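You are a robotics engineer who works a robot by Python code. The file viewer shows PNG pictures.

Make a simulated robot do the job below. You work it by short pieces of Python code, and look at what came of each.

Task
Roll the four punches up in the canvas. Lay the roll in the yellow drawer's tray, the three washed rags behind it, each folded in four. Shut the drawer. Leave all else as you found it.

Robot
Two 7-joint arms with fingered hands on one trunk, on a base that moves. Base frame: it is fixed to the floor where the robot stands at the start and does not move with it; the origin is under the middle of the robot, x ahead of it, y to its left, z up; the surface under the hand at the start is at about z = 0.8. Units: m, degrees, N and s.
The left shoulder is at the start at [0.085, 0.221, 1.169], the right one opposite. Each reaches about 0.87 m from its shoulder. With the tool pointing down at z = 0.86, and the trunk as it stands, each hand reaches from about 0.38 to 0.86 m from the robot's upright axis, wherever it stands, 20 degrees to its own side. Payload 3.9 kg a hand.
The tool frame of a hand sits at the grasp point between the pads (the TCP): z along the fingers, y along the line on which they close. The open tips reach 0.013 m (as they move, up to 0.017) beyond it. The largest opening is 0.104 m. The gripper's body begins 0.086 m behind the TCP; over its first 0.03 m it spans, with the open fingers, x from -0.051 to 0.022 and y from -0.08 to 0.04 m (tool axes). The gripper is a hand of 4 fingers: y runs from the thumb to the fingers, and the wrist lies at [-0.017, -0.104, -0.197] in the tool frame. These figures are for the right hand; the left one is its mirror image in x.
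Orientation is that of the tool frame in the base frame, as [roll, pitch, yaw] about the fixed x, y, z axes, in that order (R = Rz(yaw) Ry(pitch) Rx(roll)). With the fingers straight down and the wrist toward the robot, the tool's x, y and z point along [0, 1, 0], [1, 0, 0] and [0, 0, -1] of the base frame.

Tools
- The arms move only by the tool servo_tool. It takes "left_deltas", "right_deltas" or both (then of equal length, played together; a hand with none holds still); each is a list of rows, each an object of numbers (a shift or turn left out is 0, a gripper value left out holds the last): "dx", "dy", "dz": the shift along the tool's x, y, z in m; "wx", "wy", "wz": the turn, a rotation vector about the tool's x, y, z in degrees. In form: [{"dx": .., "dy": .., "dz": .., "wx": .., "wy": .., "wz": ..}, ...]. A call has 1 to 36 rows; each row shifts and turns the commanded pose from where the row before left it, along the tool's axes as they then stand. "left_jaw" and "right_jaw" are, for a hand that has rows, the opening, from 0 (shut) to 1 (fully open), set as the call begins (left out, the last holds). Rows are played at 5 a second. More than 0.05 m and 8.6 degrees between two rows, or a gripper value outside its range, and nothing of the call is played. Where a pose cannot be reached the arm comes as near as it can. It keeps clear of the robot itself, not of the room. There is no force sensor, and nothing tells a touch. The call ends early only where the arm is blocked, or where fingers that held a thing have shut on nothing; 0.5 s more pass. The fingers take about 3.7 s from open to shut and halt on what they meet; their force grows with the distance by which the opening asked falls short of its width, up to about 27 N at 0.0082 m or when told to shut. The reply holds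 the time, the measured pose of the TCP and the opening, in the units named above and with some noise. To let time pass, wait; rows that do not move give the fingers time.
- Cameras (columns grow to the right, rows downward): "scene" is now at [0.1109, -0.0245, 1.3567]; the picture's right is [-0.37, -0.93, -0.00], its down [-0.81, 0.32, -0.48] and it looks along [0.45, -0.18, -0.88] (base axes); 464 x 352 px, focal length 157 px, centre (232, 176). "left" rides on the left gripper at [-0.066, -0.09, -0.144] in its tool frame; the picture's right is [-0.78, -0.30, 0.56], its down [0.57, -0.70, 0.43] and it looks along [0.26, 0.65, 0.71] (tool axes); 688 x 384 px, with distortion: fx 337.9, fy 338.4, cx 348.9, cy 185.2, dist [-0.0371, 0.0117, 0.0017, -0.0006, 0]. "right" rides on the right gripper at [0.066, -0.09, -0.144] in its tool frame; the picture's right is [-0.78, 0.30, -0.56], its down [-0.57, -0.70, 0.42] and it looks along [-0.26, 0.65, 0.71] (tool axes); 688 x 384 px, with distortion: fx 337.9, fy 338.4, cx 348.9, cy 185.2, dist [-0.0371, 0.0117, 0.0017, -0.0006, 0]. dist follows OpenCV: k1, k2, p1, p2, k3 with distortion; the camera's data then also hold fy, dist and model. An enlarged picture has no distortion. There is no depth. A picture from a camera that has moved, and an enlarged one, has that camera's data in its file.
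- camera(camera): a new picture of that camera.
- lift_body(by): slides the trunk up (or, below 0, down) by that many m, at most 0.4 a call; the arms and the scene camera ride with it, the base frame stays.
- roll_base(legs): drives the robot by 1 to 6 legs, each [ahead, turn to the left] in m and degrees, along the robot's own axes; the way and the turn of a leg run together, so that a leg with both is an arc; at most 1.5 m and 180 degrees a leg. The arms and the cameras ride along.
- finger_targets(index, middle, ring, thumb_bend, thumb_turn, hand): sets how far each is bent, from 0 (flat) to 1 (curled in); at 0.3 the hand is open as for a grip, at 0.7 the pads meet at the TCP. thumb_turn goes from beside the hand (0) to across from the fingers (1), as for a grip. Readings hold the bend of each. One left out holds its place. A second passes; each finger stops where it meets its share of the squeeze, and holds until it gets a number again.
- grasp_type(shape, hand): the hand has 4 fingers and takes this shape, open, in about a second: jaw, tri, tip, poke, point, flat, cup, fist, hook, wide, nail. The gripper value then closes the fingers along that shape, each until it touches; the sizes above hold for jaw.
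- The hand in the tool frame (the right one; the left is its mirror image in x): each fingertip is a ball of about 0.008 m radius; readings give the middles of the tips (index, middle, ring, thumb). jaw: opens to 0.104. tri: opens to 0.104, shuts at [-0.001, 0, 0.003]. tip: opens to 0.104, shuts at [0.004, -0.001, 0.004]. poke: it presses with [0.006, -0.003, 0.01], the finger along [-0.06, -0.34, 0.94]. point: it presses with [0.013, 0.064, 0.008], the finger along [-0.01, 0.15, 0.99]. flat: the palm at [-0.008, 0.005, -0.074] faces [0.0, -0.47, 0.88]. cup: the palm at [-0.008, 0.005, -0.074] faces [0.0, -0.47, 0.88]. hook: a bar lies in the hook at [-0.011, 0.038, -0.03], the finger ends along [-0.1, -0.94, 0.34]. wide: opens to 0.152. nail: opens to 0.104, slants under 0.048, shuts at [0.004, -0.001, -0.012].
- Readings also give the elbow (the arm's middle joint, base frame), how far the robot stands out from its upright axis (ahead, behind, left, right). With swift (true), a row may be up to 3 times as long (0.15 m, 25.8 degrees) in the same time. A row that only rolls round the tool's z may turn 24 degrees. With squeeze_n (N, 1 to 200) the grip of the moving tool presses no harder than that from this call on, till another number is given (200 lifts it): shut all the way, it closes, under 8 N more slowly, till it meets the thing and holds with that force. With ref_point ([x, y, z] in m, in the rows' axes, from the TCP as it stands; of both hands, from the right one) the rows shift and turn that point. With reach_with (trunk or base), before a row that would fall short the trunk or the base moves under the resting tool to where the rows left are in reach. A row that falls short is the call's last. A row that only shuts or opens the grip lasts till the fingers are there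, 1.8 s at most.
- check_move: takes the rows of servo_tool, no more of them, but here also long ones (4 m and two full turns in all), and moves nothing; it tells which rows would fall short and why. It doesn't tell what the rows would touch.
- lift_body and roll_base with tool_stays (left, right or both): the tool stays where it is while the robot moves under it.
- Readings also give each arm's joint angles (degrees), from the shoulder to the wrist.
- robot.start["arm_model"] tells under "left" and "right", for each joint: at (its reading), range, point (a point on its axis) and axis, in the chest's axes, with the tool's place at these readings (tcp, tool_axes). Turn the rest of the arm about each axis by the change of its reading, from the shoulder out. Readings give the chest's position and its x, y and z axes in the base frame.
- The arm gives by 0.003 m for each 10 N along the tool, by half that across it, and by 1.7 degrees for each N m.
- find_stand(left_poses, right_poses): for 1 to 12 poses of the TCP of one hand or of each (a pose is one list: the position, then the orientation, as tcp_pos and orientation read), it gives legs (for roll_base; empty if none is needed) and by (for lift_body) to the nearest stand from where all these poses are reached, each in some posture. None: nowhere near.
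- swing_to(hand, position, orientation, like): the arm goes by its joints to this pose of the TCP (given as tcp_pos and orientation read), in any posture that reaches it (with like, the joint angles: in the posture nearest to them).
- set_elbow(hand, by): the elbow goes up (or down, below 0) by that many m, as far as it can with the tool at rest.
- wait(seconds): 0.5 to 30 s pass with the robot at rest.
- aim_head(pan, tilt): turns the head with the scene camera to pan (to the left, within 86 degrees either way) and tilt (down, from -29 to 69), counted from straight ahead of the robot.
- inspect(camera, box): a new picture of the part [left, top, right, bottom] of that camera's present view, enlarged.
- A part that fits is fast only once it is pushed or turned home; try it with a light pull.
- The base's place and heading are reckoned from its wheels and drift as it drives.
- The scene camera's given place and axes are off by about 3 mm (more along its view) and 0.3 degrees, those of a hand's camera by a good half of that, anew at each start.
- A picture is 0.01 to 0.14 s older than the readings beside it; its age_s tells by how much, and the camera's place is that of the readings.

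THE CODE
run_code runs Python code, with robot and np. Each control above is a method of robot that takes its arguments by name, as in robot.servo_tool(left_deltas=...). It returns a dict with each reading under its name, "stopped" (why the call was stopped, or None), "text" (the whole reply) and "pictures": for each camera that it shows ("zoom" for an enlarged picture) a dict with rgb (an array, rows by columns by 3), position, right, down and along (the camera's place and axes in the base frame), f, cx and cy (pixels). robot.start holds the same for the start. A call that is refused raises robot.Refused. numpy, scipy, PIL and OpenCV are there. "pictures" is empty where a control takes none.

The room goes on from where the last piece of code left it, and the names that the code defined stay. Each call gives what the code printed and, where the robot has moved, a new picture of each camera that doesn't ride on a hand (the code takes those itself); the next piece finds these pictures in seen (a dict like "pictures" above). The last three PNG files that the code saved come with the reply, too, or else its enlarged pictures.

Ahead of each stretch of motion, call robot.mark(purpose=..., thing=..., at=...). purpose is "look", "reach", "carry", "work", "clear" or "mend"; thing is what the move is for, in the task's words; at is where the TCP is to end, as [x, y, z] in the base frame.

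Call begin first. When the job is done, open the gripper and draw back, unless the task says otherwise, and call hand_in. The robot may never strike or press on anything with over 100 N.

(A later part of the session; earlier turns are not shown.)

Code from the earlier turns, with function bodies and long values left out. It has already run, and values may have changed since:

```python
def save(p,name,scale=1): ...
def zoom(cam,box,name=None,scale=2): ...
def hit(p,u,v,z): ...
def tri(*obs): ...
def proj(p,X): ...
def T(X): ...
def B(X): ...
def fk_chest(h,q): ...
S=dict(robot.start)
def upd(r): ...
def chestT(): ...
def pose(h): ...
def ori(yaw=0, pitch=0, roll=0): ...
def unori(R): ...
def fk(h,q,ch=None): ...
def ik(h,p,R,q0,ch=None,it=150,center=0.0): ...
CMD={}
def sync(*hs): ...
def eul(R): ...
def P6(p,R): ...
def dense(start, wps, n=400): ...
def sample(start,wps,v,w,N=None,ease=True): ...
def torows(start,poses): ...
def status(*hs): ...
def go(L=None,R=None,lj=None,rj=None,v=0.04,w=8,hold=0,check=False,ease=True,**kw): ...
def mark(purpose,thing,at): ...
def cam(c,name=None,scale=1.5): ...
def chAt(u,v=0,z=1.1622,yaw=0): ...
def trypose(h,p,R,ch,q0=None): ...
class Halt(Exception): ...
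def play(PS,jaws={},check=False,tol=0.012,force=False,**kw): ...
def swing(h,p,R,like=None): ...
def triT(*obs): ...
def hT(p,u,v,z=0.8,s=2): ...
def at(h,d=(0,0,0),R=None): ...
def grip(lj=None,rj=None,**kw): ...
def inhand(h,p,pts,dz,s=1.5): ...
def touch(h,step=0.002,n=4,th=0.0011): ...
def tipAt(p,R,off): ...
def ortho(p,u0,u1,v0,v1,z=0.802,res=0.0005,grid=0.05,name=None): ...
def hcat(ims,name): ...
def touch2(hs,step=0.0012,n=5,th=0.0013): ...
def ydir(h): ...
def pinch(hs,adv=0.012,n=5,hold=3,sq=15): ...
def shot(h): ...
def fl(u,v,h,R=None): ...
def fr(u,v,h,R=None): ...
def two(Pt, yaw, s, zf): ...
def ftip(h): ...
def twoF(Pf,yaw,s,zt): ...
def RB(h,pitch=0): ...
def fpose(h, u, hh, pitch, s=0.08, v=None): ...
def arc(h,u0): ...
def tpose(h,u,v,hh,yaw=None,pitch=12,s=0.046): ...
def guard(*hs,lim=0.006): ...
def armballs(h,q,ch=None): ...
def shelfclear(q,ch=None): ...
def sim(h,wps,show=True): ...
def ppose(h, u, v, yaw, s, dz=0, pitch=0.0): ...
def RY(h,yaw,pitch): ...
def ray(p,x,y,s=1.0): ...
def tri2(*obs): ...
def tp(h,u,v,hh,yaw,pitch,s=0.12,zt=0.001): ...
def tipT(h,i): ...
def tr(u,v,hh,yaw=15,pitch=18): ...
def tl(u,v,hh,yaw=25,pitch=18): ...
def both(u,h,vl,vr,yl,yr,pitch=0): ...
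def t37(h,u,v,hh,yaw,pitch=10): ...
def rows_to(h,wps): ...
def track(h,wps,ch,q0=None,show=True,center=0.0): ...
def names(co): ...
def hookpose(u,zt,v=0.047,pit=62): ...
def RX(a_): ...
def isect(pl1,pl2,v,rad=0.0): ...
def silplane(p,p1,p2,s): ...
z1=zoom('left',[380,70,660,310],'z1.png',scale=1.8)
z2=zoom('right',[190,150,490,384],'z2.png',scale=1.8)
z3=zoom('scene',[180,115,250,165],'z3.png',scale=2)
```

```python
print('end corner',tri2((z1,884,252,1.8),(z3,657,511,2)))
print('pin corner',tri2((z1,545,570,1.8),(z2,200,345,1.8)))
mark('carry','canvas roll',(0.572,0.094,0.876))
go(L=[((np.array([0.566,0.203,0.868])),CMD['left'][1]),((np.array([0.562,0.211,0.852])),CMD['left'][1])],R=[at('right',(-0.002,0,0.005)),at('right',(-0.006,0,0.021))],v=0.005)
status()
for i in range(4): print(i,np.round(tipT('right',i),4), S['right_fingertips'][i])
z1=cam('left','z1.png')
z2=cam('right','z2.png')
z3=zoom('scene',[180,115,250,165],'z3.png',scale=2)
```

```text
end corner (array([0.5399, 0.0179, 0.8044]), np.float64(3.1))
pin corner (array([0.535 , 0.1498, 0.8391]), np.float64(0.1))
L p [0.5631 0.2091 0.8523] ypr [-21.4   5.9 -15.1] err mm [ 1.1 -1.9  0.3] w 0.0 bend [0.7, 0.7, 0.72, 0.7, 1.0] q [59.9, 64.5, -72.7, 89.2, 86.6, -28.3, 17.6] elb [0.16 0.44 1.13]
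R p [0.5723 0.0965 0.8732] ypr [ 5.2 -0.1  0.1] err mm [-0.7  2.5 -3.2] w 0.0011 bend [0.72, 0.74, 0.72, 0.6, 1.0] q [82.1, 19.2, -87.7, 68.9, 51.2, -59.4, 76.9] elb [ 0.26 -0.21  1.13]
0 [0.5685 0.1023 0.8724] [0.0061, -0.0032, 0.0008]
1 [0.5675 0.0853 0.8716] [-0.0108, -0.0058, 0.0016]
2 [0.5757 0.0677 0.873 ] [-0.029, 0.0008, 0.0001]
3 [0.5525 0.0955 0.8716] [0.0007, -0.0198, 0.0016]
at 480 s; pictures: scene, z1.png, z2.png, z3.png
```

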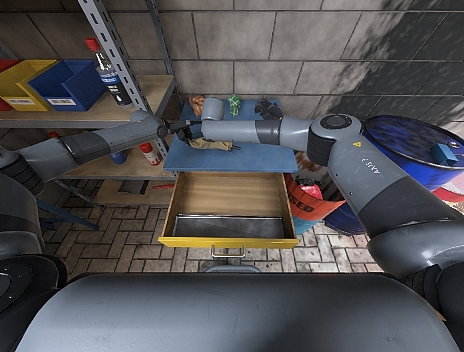

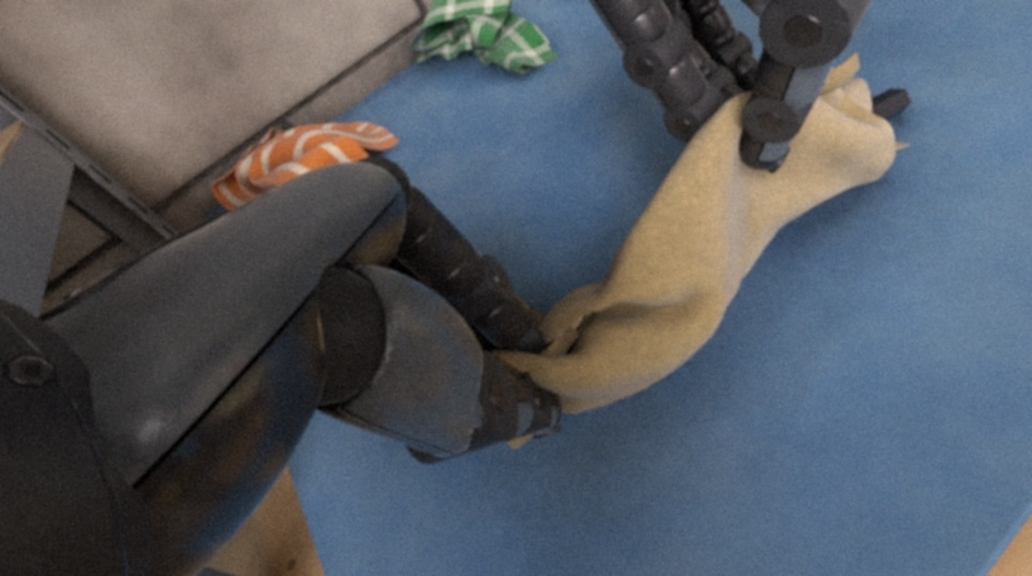

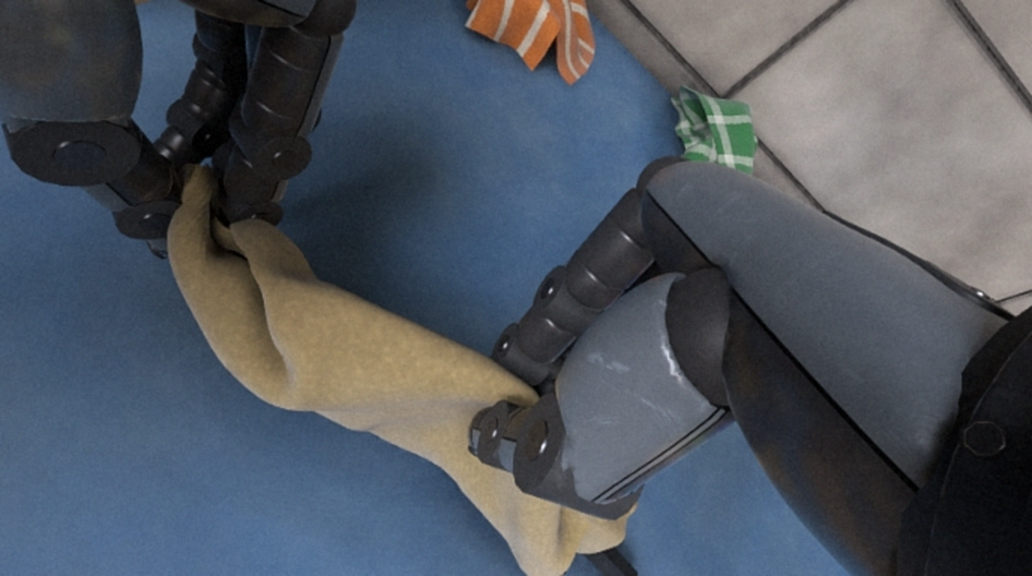

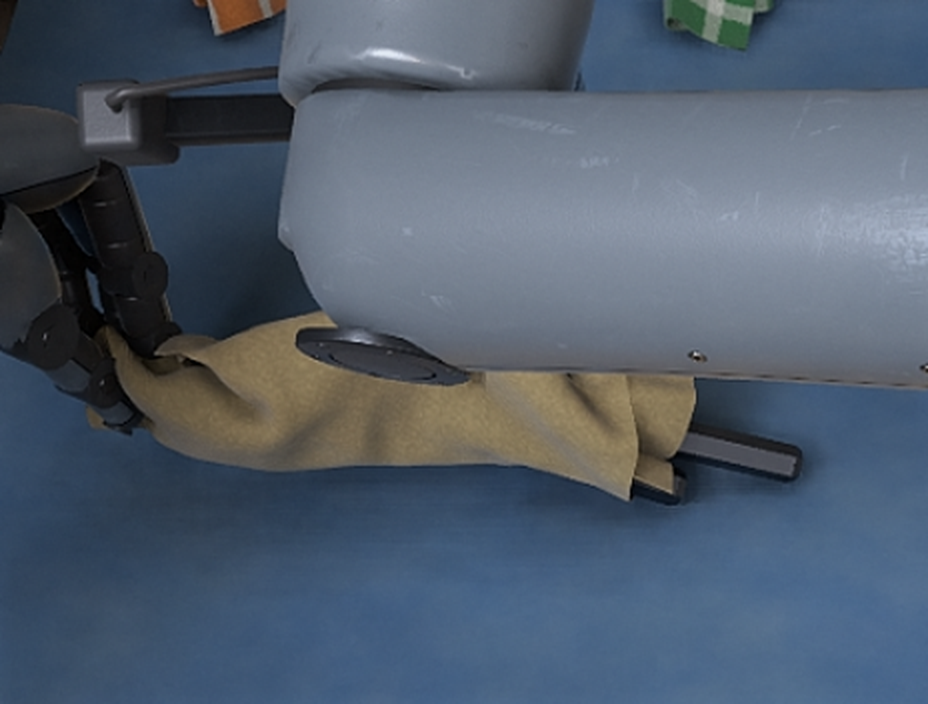

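```python
print('head out',tri2((z1,905,98,1.5),(z3,797,463,2)))
print('cloth end',tri2((z1,886,176,1.5),(z3,630,498,2)))
mark('mend','canvas roll',(0.578,0.086,0.842))
go(L=[((np.array([0.562,0.202,0.848])),CMD['left'][1]),((np.array([0.564,0.200,0.828])),CMD['left'][1])],R=[at('right',(0,-0.002,-0.012)),(np.array([0.578,0.086,0.842]),CMD['right'][1])],v=0.008)
status()
z1=cam('left','z1.png')
z2=cam('right','z2.png')
z3=zoom('scene',[180,115,250,165],'z3.png',scale=2)
```

```text
head out (array([ 0.5606, -0.0326,  0.8076]), np.float64(1.6))
cloth end (array([0.5374, 0.0285, 0.812 ]), np.float64(1.4))
L p [0.564  0.1998 0.8281] ypr [-21.3   5.9 -15.1] err mm [ 0.  -0.2  0.1] w 0.0 bend [0.7, 0.7, 0.72, 0.7, 1.0] q [58.5, 61.4, -73.7, 86.8, 83.8, -26.5, 18.8] elb [0.16 0.43 1.12]
R p [0.5774 0.0875 0.8416] ypr [ 5.1 -0.1 -0. ] err mm [-0.6  1.5 -0.4] w 0.0011 bend [0.72, 0.74, 0.72, 0.6, 1.0] q [79.1, 17.7, -88.9, 65.2, 49.0, -56.3, 76.6] elb [ 0.26 -0.21  1.12]
at 482 s; pictures: scene, z1.png, z2.png, z3.png
```

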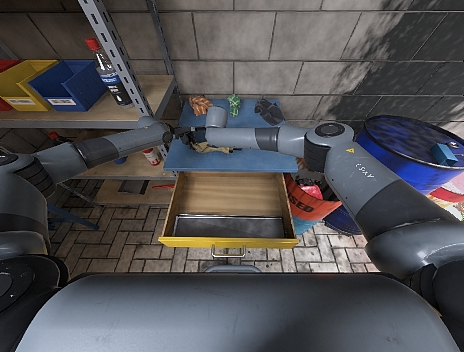

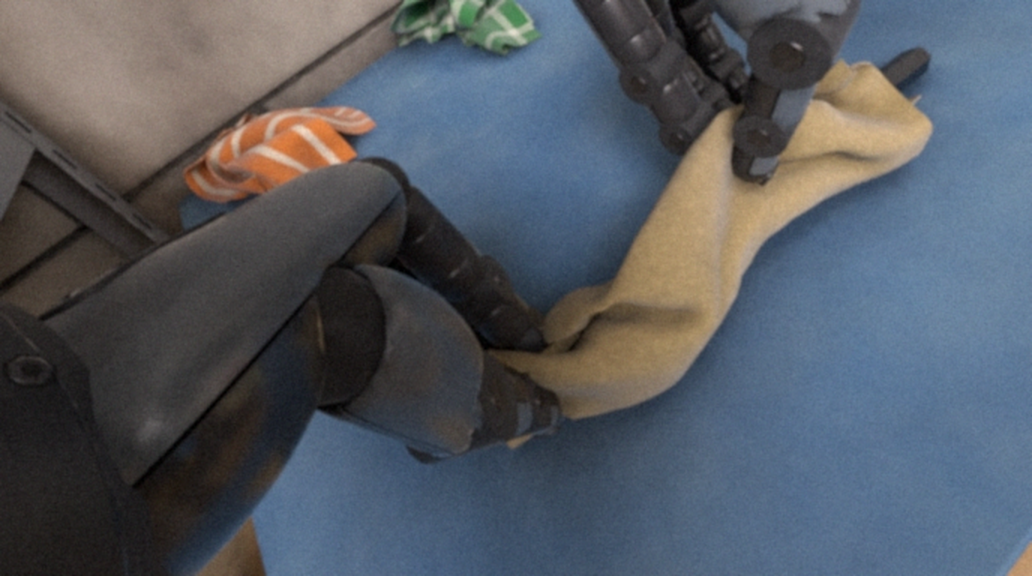

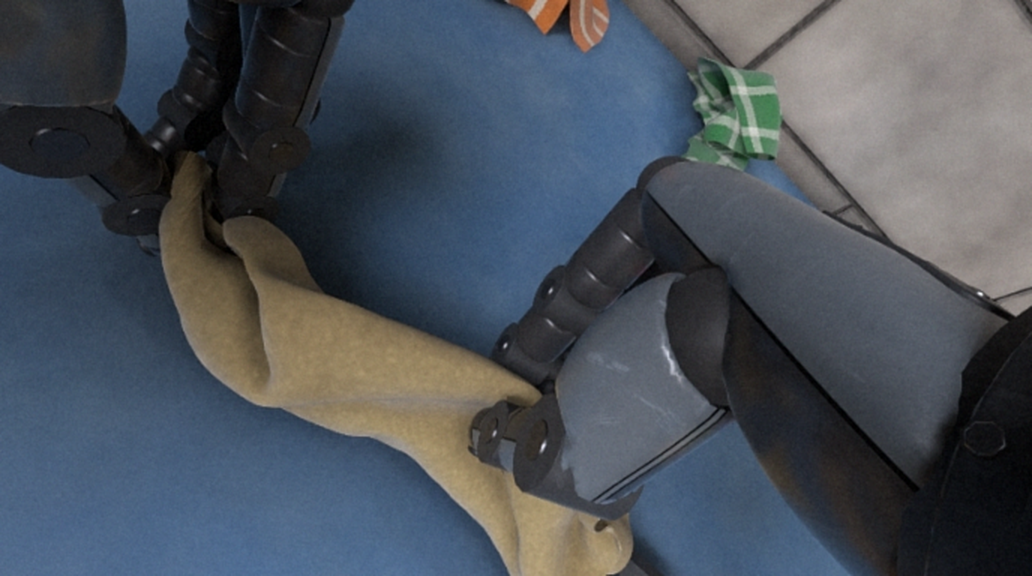

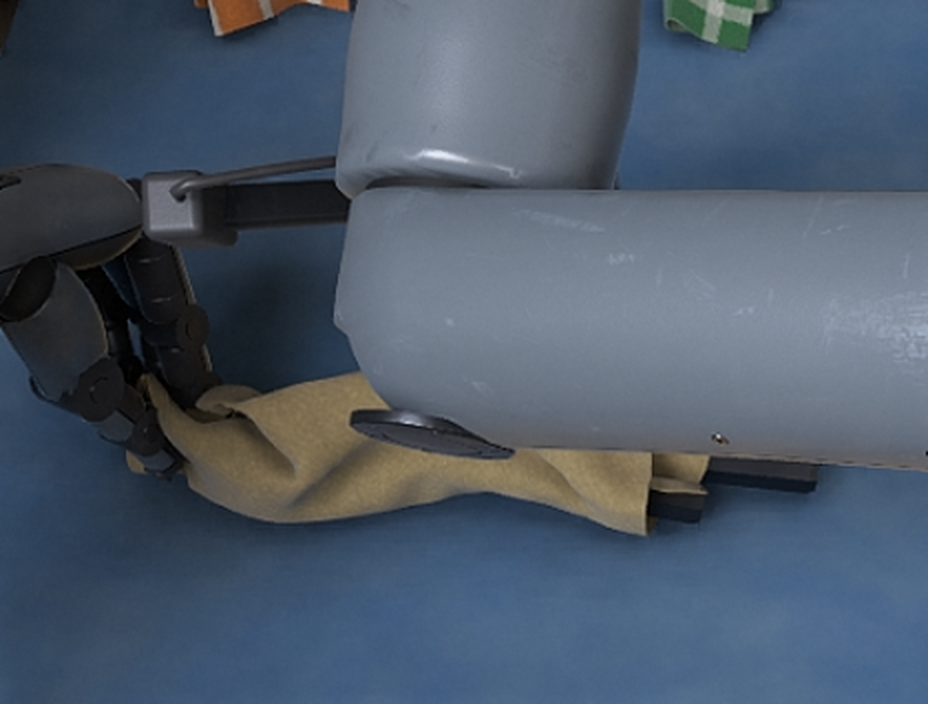

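```python
W=[at('right',(0.0,0,0.045)),(np.array([0.565,-0.03,0.905]),ori(45,0,0)),(np.array([0.56,-0.125,0.875]),ori(85,0,0))]
go(R=W,check=True)
```

```text
13 rows: ok
at 482 s; pictures: scene
```

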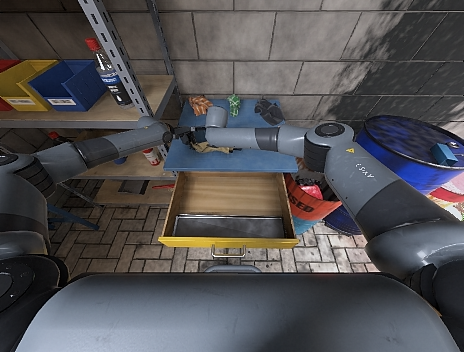

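```python
mark('mend','punches',(0.56,-0.125,0.875))
grip(rj=0.3)
go(R=W,rj=0.8,v=0.035)
status()
z1=cam('left','z1.png')
z2=cam('right','z2.png')
z3=zoom('scene',[180,115,250,165],'z3.png',scale=2)
```

```text
L p [0.564  0.2007 0.8279] ypr [-21.2   5.8 -15. ] err mm [-0.   0.7 -0.1] w 0.0 bend [0.7, 0.7, 0.72, 0.7, 1.0] q [58.5, 61.4, -73.7, 86.8, 83.9, -26.5, 18.7] elb [0.16 0.43 1.12]
R p [ 0.5599 -0.1244  0.8745] ypr [85.2  0.3  0. ] err mm [-0.1  0.6 -0.5] w 0.0821 bend [0.38, 0.38, 0.38, 0.38, 0.99] q [71.6, 43.4, -66.5, 61.1, 115.5, -65.4, -62.2] elb [ 0.24 -0.34  1.13]
at 486 s; pictures: scene, z1.png, z2.png, z3.png
```

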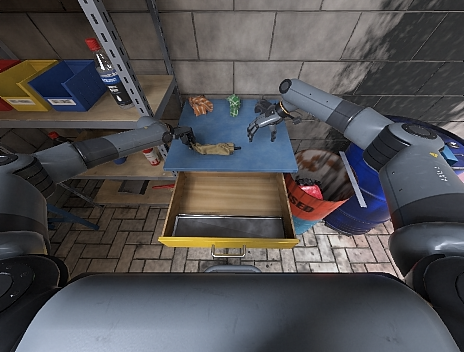

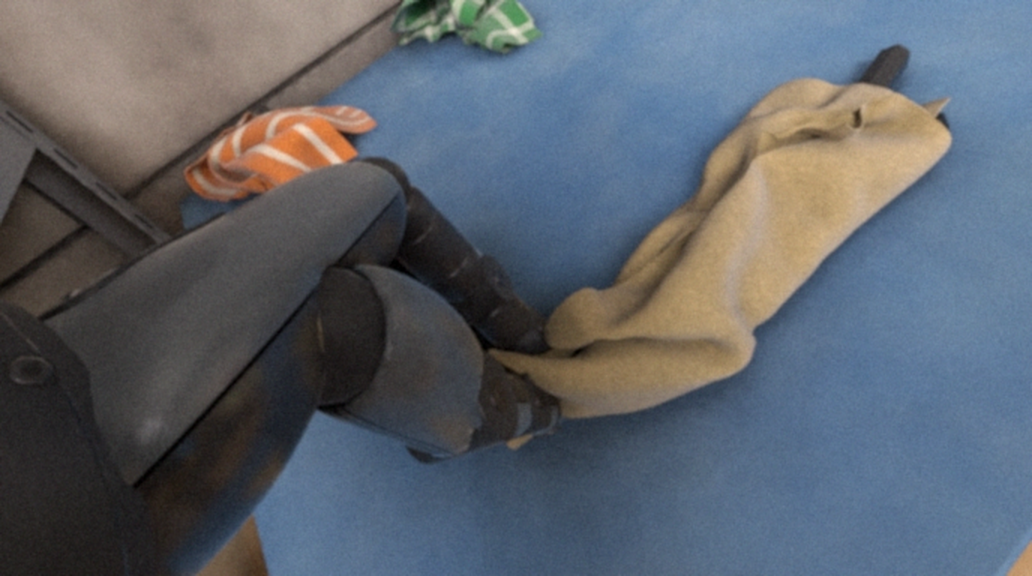

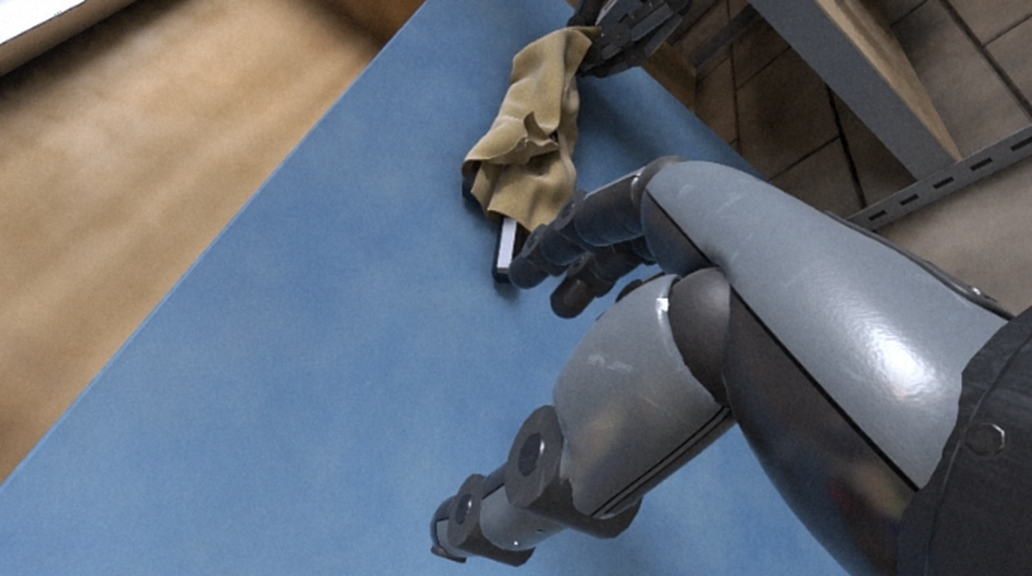

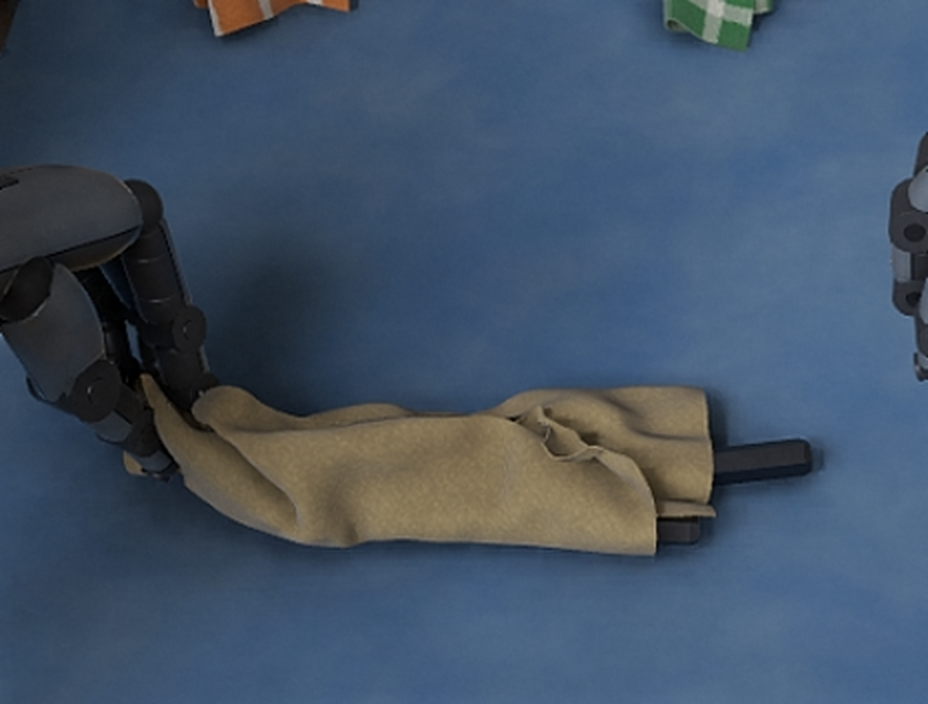

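```python
z2=zoom('right',[280,10,420,210],'z2.png',scale=2.2)
z3=zoom('scene',[190,135,250,165],None)
ortho(z3,0.50,0.64,-0.06,0.22,z=0.812,res=0.00025,grid=0.02,name='o.png')
z4=zoom('scene',[222,140,246,158],'z4.png',scale=2)
```

```text
at 486 s; pictures: z2.png, o.png, z4.png
```

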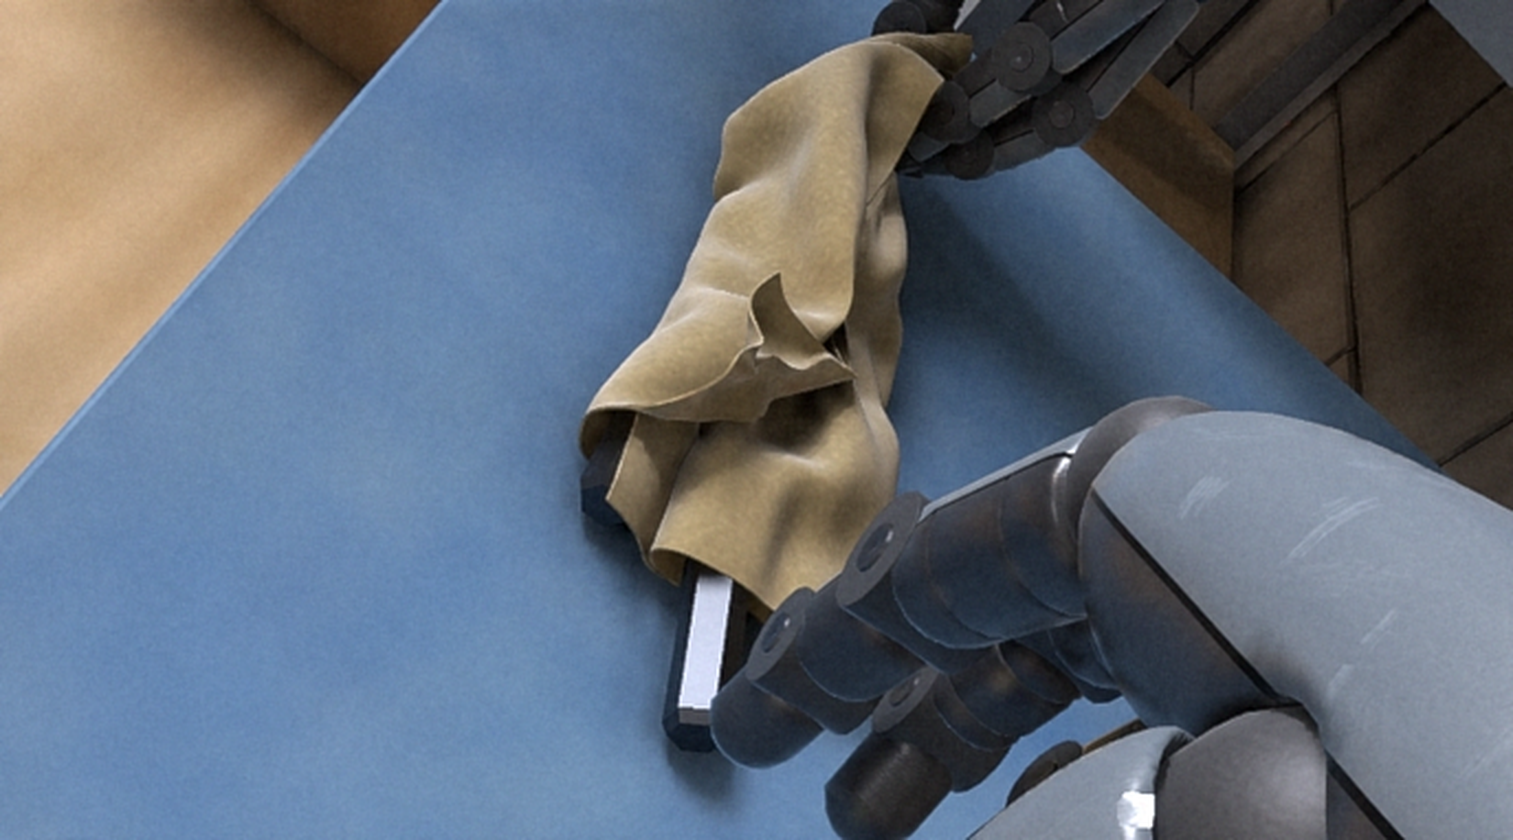

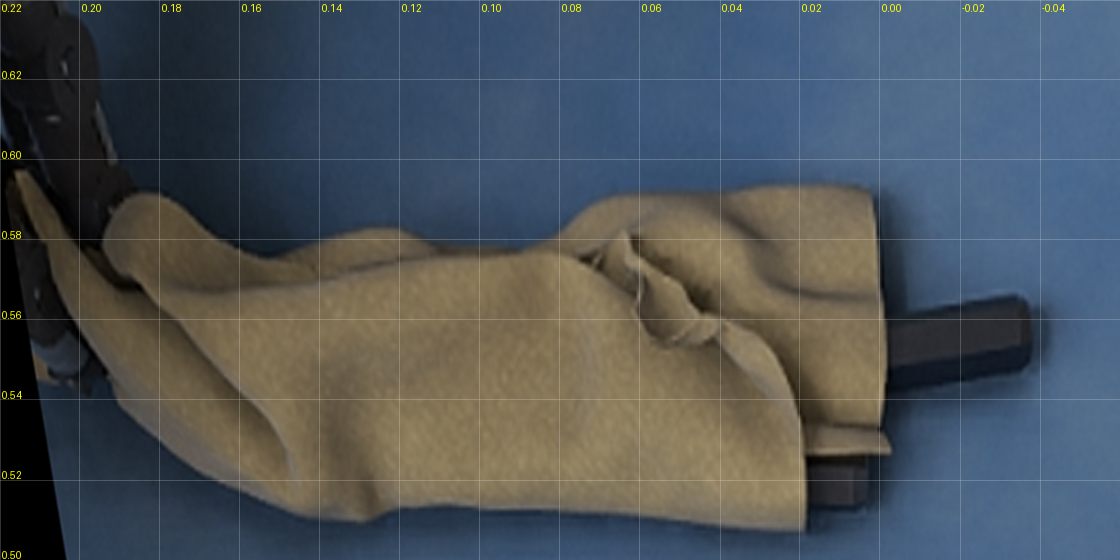

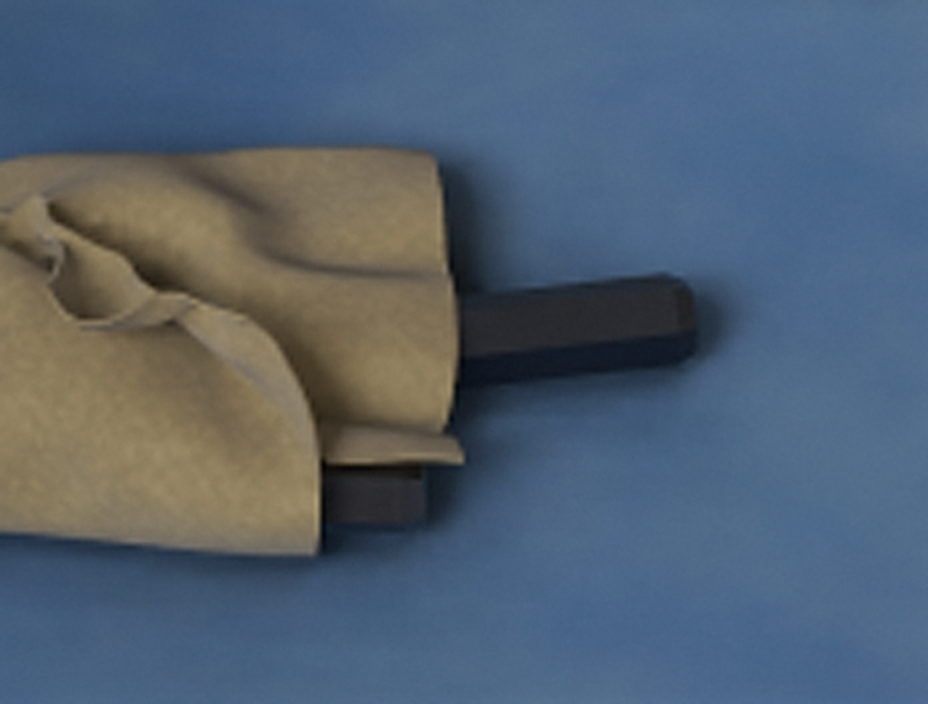

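```python
print('head2',tri2((z2,695,710,2.2),(z4,678,308,2)), np.round(hT(z2,695,710,0.8145,2.2),4), np.round(hT(z2,715,575,0.8145,2.2),4), np.round(hT(z2,690,750,0.802,2.2),4))
print('head1',tri2((z2,597,488,2.2),(z4,415,485,2)), np.round(hT(z2,597,488,0.8145,2.2),4))
print('corner',tri2((z2,778,273,2.2),(z4,42,197,2)))
print('hem',tri2((z2,608,497,2.2),(z4,462,462,2)))
print('flap pt',tri2((z2,752,297,2.2),(z4,50,285,2)), tri2((z2,760,343,2.2),(z4,80,325,2)))
print(S['right_fingertips'])
```

```text
head2 (array([ 0.5615, -0.0336,  0.8141]), np.float64(3.3)) [ 0.5644 -0.0307  0.8145] [0.5587 0.0048 0.8145] [ 0.571  -0.0299  0.802 ]
head1 (array([0.5258, 0.0061, 0.8118]), np.float64(3.0)) [0.5277 0.0065 0.8145]
corner (array([0.538 , 0.058 , 0.8508]), np.float64(2.4))
hem (array([ 0.527 , -0.0005,  0.8168]), np.float64(3.9))
flap pt (array([0.5356, 0.0583, 0.8394]), np.float64(0.3)) (array([0.5413, 0.0558, 0.8298]), np.float64(3.5))
[[0.0111, 0.0493, 0.0042], [-0.0112, 0.049, 0.004], [-0.0337, 0.0492, 0.0008], [0.0006, -0.0514, 0.0032]]
at 486 s; pictures: none, as the robot has not moved
```

```python
Rp=ori(92,0,0)
def mf(u,v,z): # middle finger tip at u,v ; TCP height z
    o=Rp@np.array([-0.0112,0.049,0.004]); return (np.array([u-o[0],v-o[1],z]),Rp)
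mark('mend','punches',mf(0.558,-0.002,0.8165)[0])
go(R=[mf(0.566,-0.056,0.825),mf(0.5655,-0.048,0.8165)],v=0.02)
guard('right',lim=0.004)
go(R=mf(0.558,-0.002,0.8165),v=0.008)
status()
z2=cam('right','z2.png')
z3=zoom('scene',[190,130,260,165],'z3.png',scale=2)
z1=cam('left','z1.png')
```

```text
L p [0.5639 0.2004 0.8278] ypr [-21.4   5.8 -15. ] err mm [-0.1  0.4 -0.2] w 0.0 bend [0.7, 0.7, 0.72, 0.7, 1.0] q [58.6, 61.5, -73.6, 86.9, 83.9, -26.6, 18.7] elb [0.16 0.43 1.11]
R p [ 0.5486 -0.0503  0.8158] ypr [92.   0.   0.1] err mm [ 0.1  1.  -0.7] w 0.0824 bend [0.38, 0.38, 0.38, 0.38, 0.99] q [70.8, 29.8, -67.9, 51.2, 113.1, -64.2, -68.0] elb [ 0.25 -0.28  1.1 ]
at 489 s; pictures: scene, z2.png, z3.png, z1.png
```

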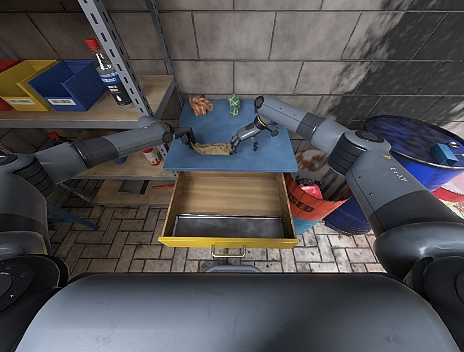

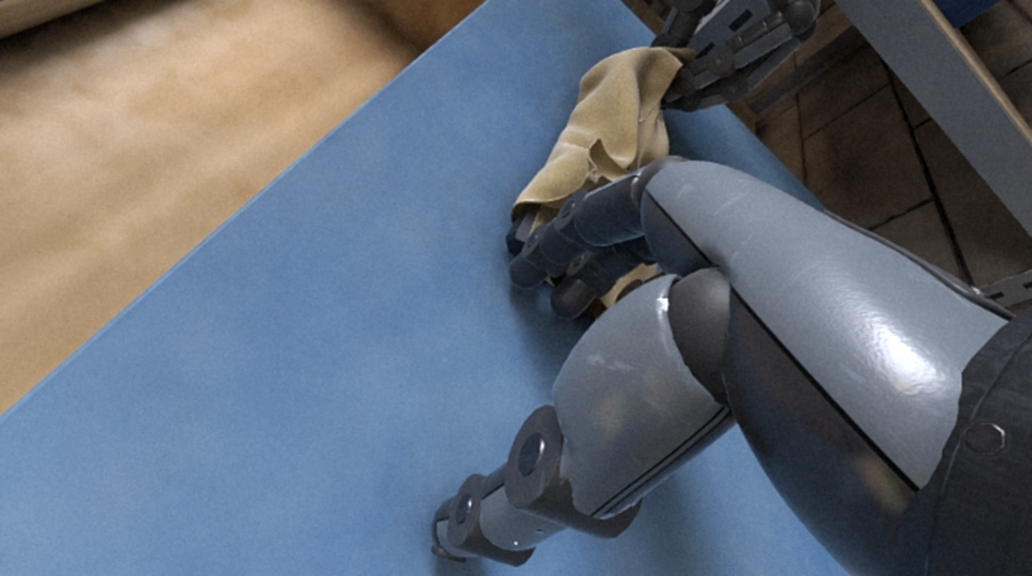

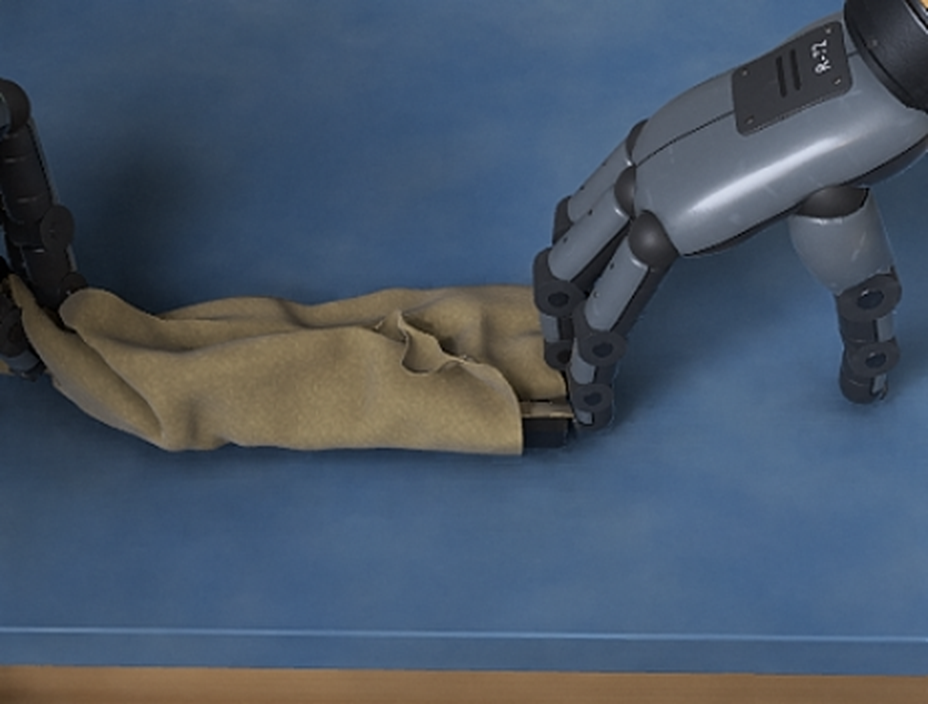

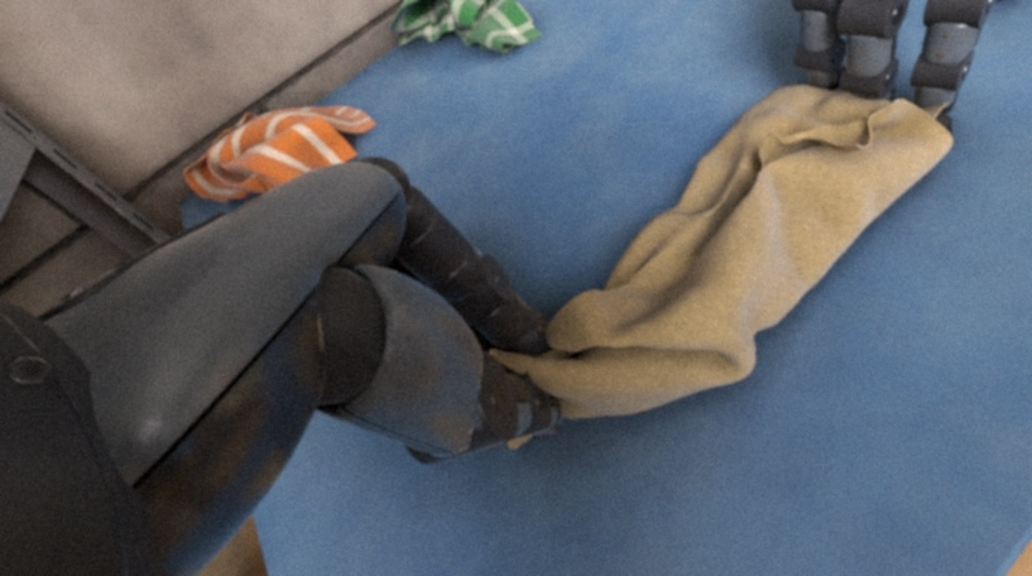

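```python
def ixf(u,v,z,yaw):
    R=ori(yaw,0,0); o=R@np.array([0.0111,0.0493,0.0042]); return (np.array([u-o[0],v-o[1],z]),R)
mark('mend','punches',ixf(0.526,0.012,0.8165,65)[0])
go(R=[ixf(0.531,-0.008,0.8165,82),ixf(0.526,-0.005,0.8165,70)],v=0.01)
go(R=ixf(0.526,0.0125,0.8165,65),v=0.008)
guard('right',lim=0.005)
mark('reach','canvas',(0.545,-0.03,0.875))
go(R=[ixf(0.526,-0.002,0.825,65),(np.array([0.555,-0.03,0.88]),ori(45,0,0))],rj=0.6,v=0.025)
status()
pr=cam('right',None)
z2=zoom('right',[130,30,430,260],'z2.png',scale=2.2)
z3=zoom('scene',[190,130,250,165],'z3.png',scale=2)
z1=zoom('left',[400,30,660,230],'z1.png',scale=2)
```

```text
L p [0.564  0.2007 0.8278] ypr [-21.2   5.8 -15. ] err mm [-0.   0.7 -0.2] w 0.0 bend [0.7, 0.7, 0.72, 0.7, 1.0] q [58.6, 61.5, -73.6, 86.9, 83.9, -26.6, 18.7] elb [0.16 0.43 1.12]
R p [ 0.555  -0.0287  0.8795] ypr [45.1  0.1  0.2] err mm [ 0.   1.3 -0.5] w 0.0618 bend [0.46, 0.46, 0.46, 0.46, 1.0] q [78.3, 47.0, -85.5, 87.8, 78.0, -37.8, 18.6] elb [ 0.24 -0.34  1.16]
at 493 s; pictures: scene, z2.png, z3.png, z1.png
```

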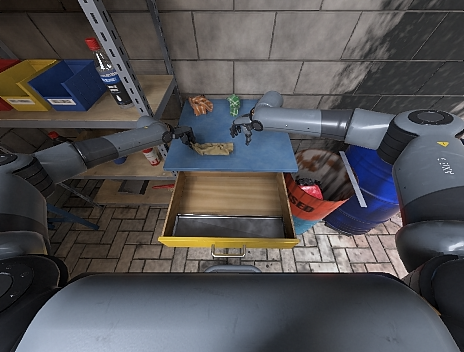

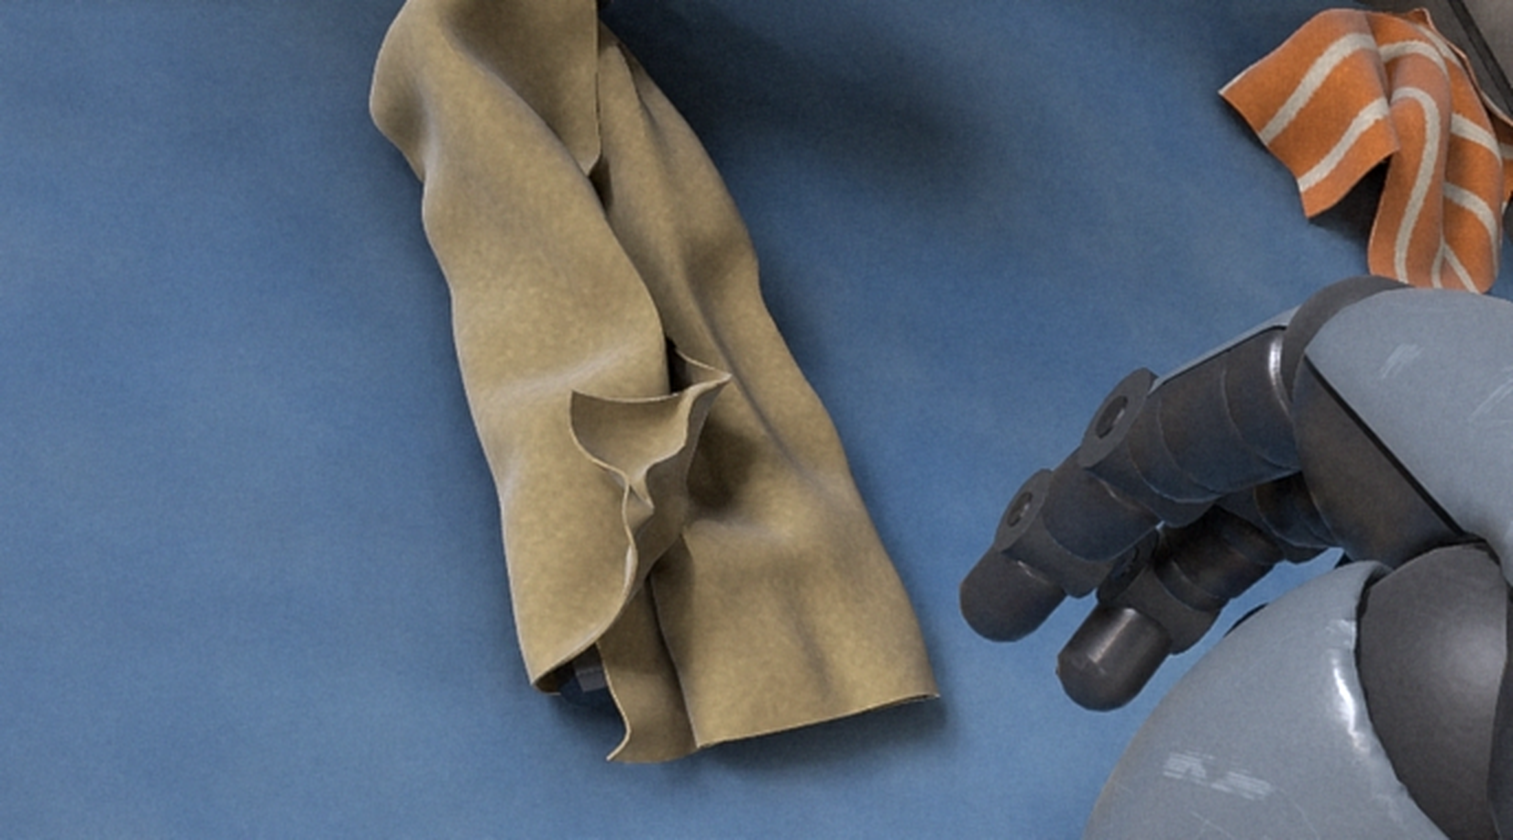

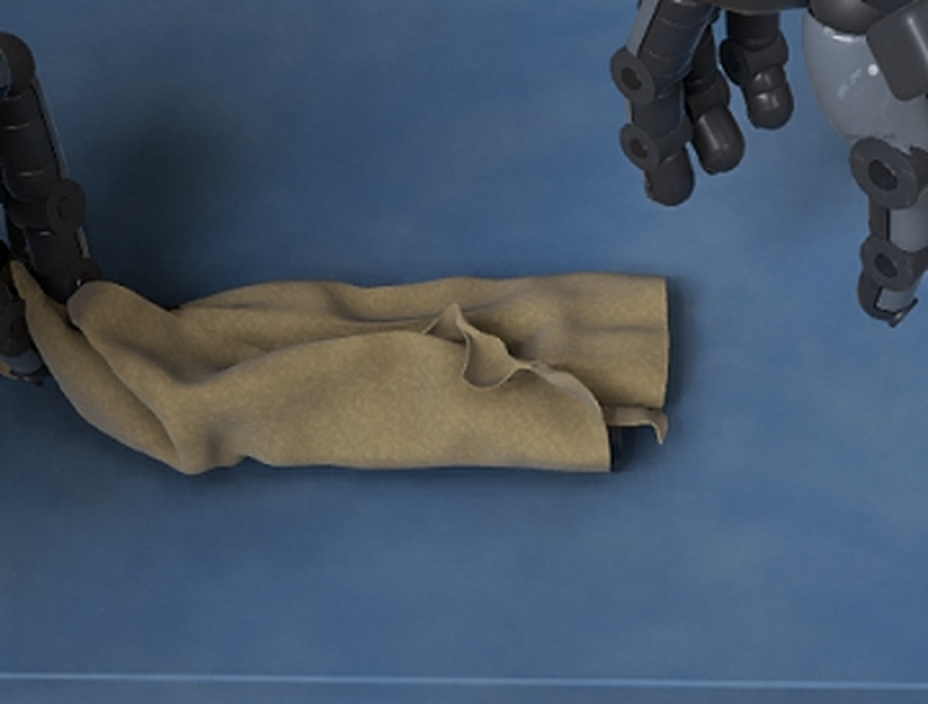

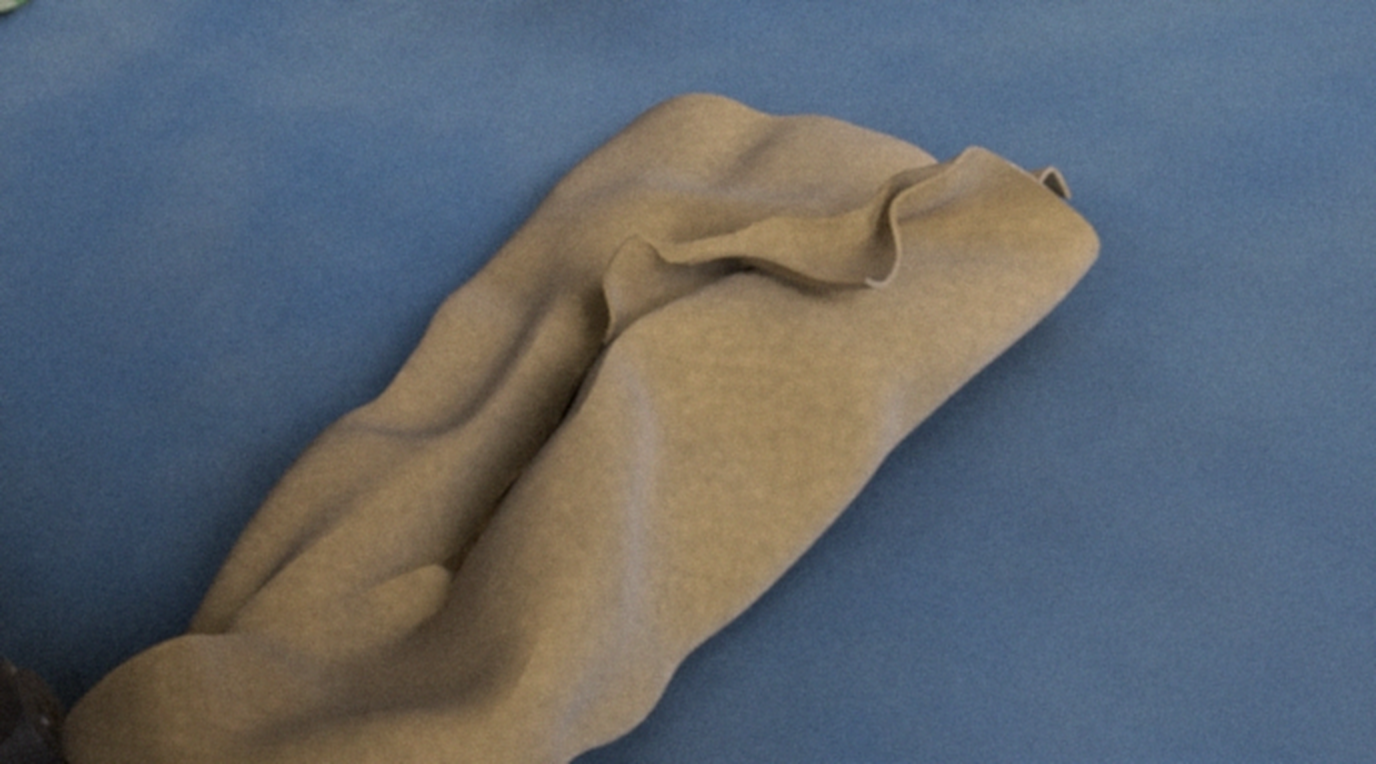

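```python
for n,a,b in [('corner',(572,393),(868,285)),('fold',(731,378),(632,238)),('edge1',(690,392),(668,258)),('edge2',(625,475),(893,200)),('edge3',(632,580),(972,148)),('edge under',(668,345),(606,338)),('edge left',(598,165),(440,566)),('far right',(937,696),(690,96)),('near right',(535,682),(1098,248)),('crest',(660,330),(620,345)),('hem',(608,760),(1068,196))]:
    print(n,tri2((z2,*a,2.2),(z1,*b,2)))
```

```text
corner (array([0.5269, 0.0674, 0.8403]), np.float64(0.6))
fold (array([0.559 , 0.0707, 0.8408]), np.float64(0.2))
edge1 (array([0.5527, 0.0699, 0.8376]), np.float64(1.0))
edge2 (array([0.5327, 0.0506, 0.8405]), np.float64(0.0))
edge3 (array([0.5312, 0.0323, 0.8367]), np.float64(0.7))
edge under (array([0.5536, 0.0838, 0.8327]), np.float64(0.7))
edge left (array([0.5497, 0.1296, 0.8293]), np.float64(1.6))
far right (array([0.5944, 0.0056, 0.819 ]), np.float64(2.2))
near right (array([0.5169, 0.023 , 0.817 ]), np.float64(0.2))
crest (array([0.5508, 0.0856, 0.8346]), np.float64(0.2))
hem (array([0.5275, 0.0077, 0.8129]), np.float64(0.2))
at 493 s; pictures: none, as the robot has not moved
```

```python
Rq=ori(10,0,0)
mark('reach','canvas',(0.541,0.057,0.8435))
go(R=[(np.array([0.542,0.050,0.875]),Rq),(np.array([0.541,0.057,0.8435]),Rq)],rj=0.42,v=0.03)
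guard('right',lim=0.004)
mark('work','canvas',(0.612,0.035,0.835))
grip(rj=0,squeeze_n=20)
status('right'); print(S['right_fingertips'], np.linalg.norm(np.subtract(S['right_fingertips'][0],S['right_fingertips'][3])))
z2=zoom('right',[150,130,480,384],'z2.png',scale=2)
z1=zoom('left',[400,0,660,230],'z1.png',scale=2)
```

```text
R p [0.5404 0.0576 0.8428] ypr [10.1 -0.2 -0.1] err mm [-0.6  0.6 -0.7] w 0.0 bend [0.7, 0.71, 0.72, 0.7, 1.0] q [76.5, 29.3, -88.6, 82.8, 44.5, -57.1, 77.8] elb [ 0.26 -0.27  1.12]
[[0.0071, 0.0025, 0.0038], [-0.0112, 0.0011, 0.0052], [-0.0295, -0.0007, 0.0001], [-0.0014, -0.0044, 0.0033]] 0.010959470790143108
at 498 s; pictures: scene, z2.png, z1.png
```

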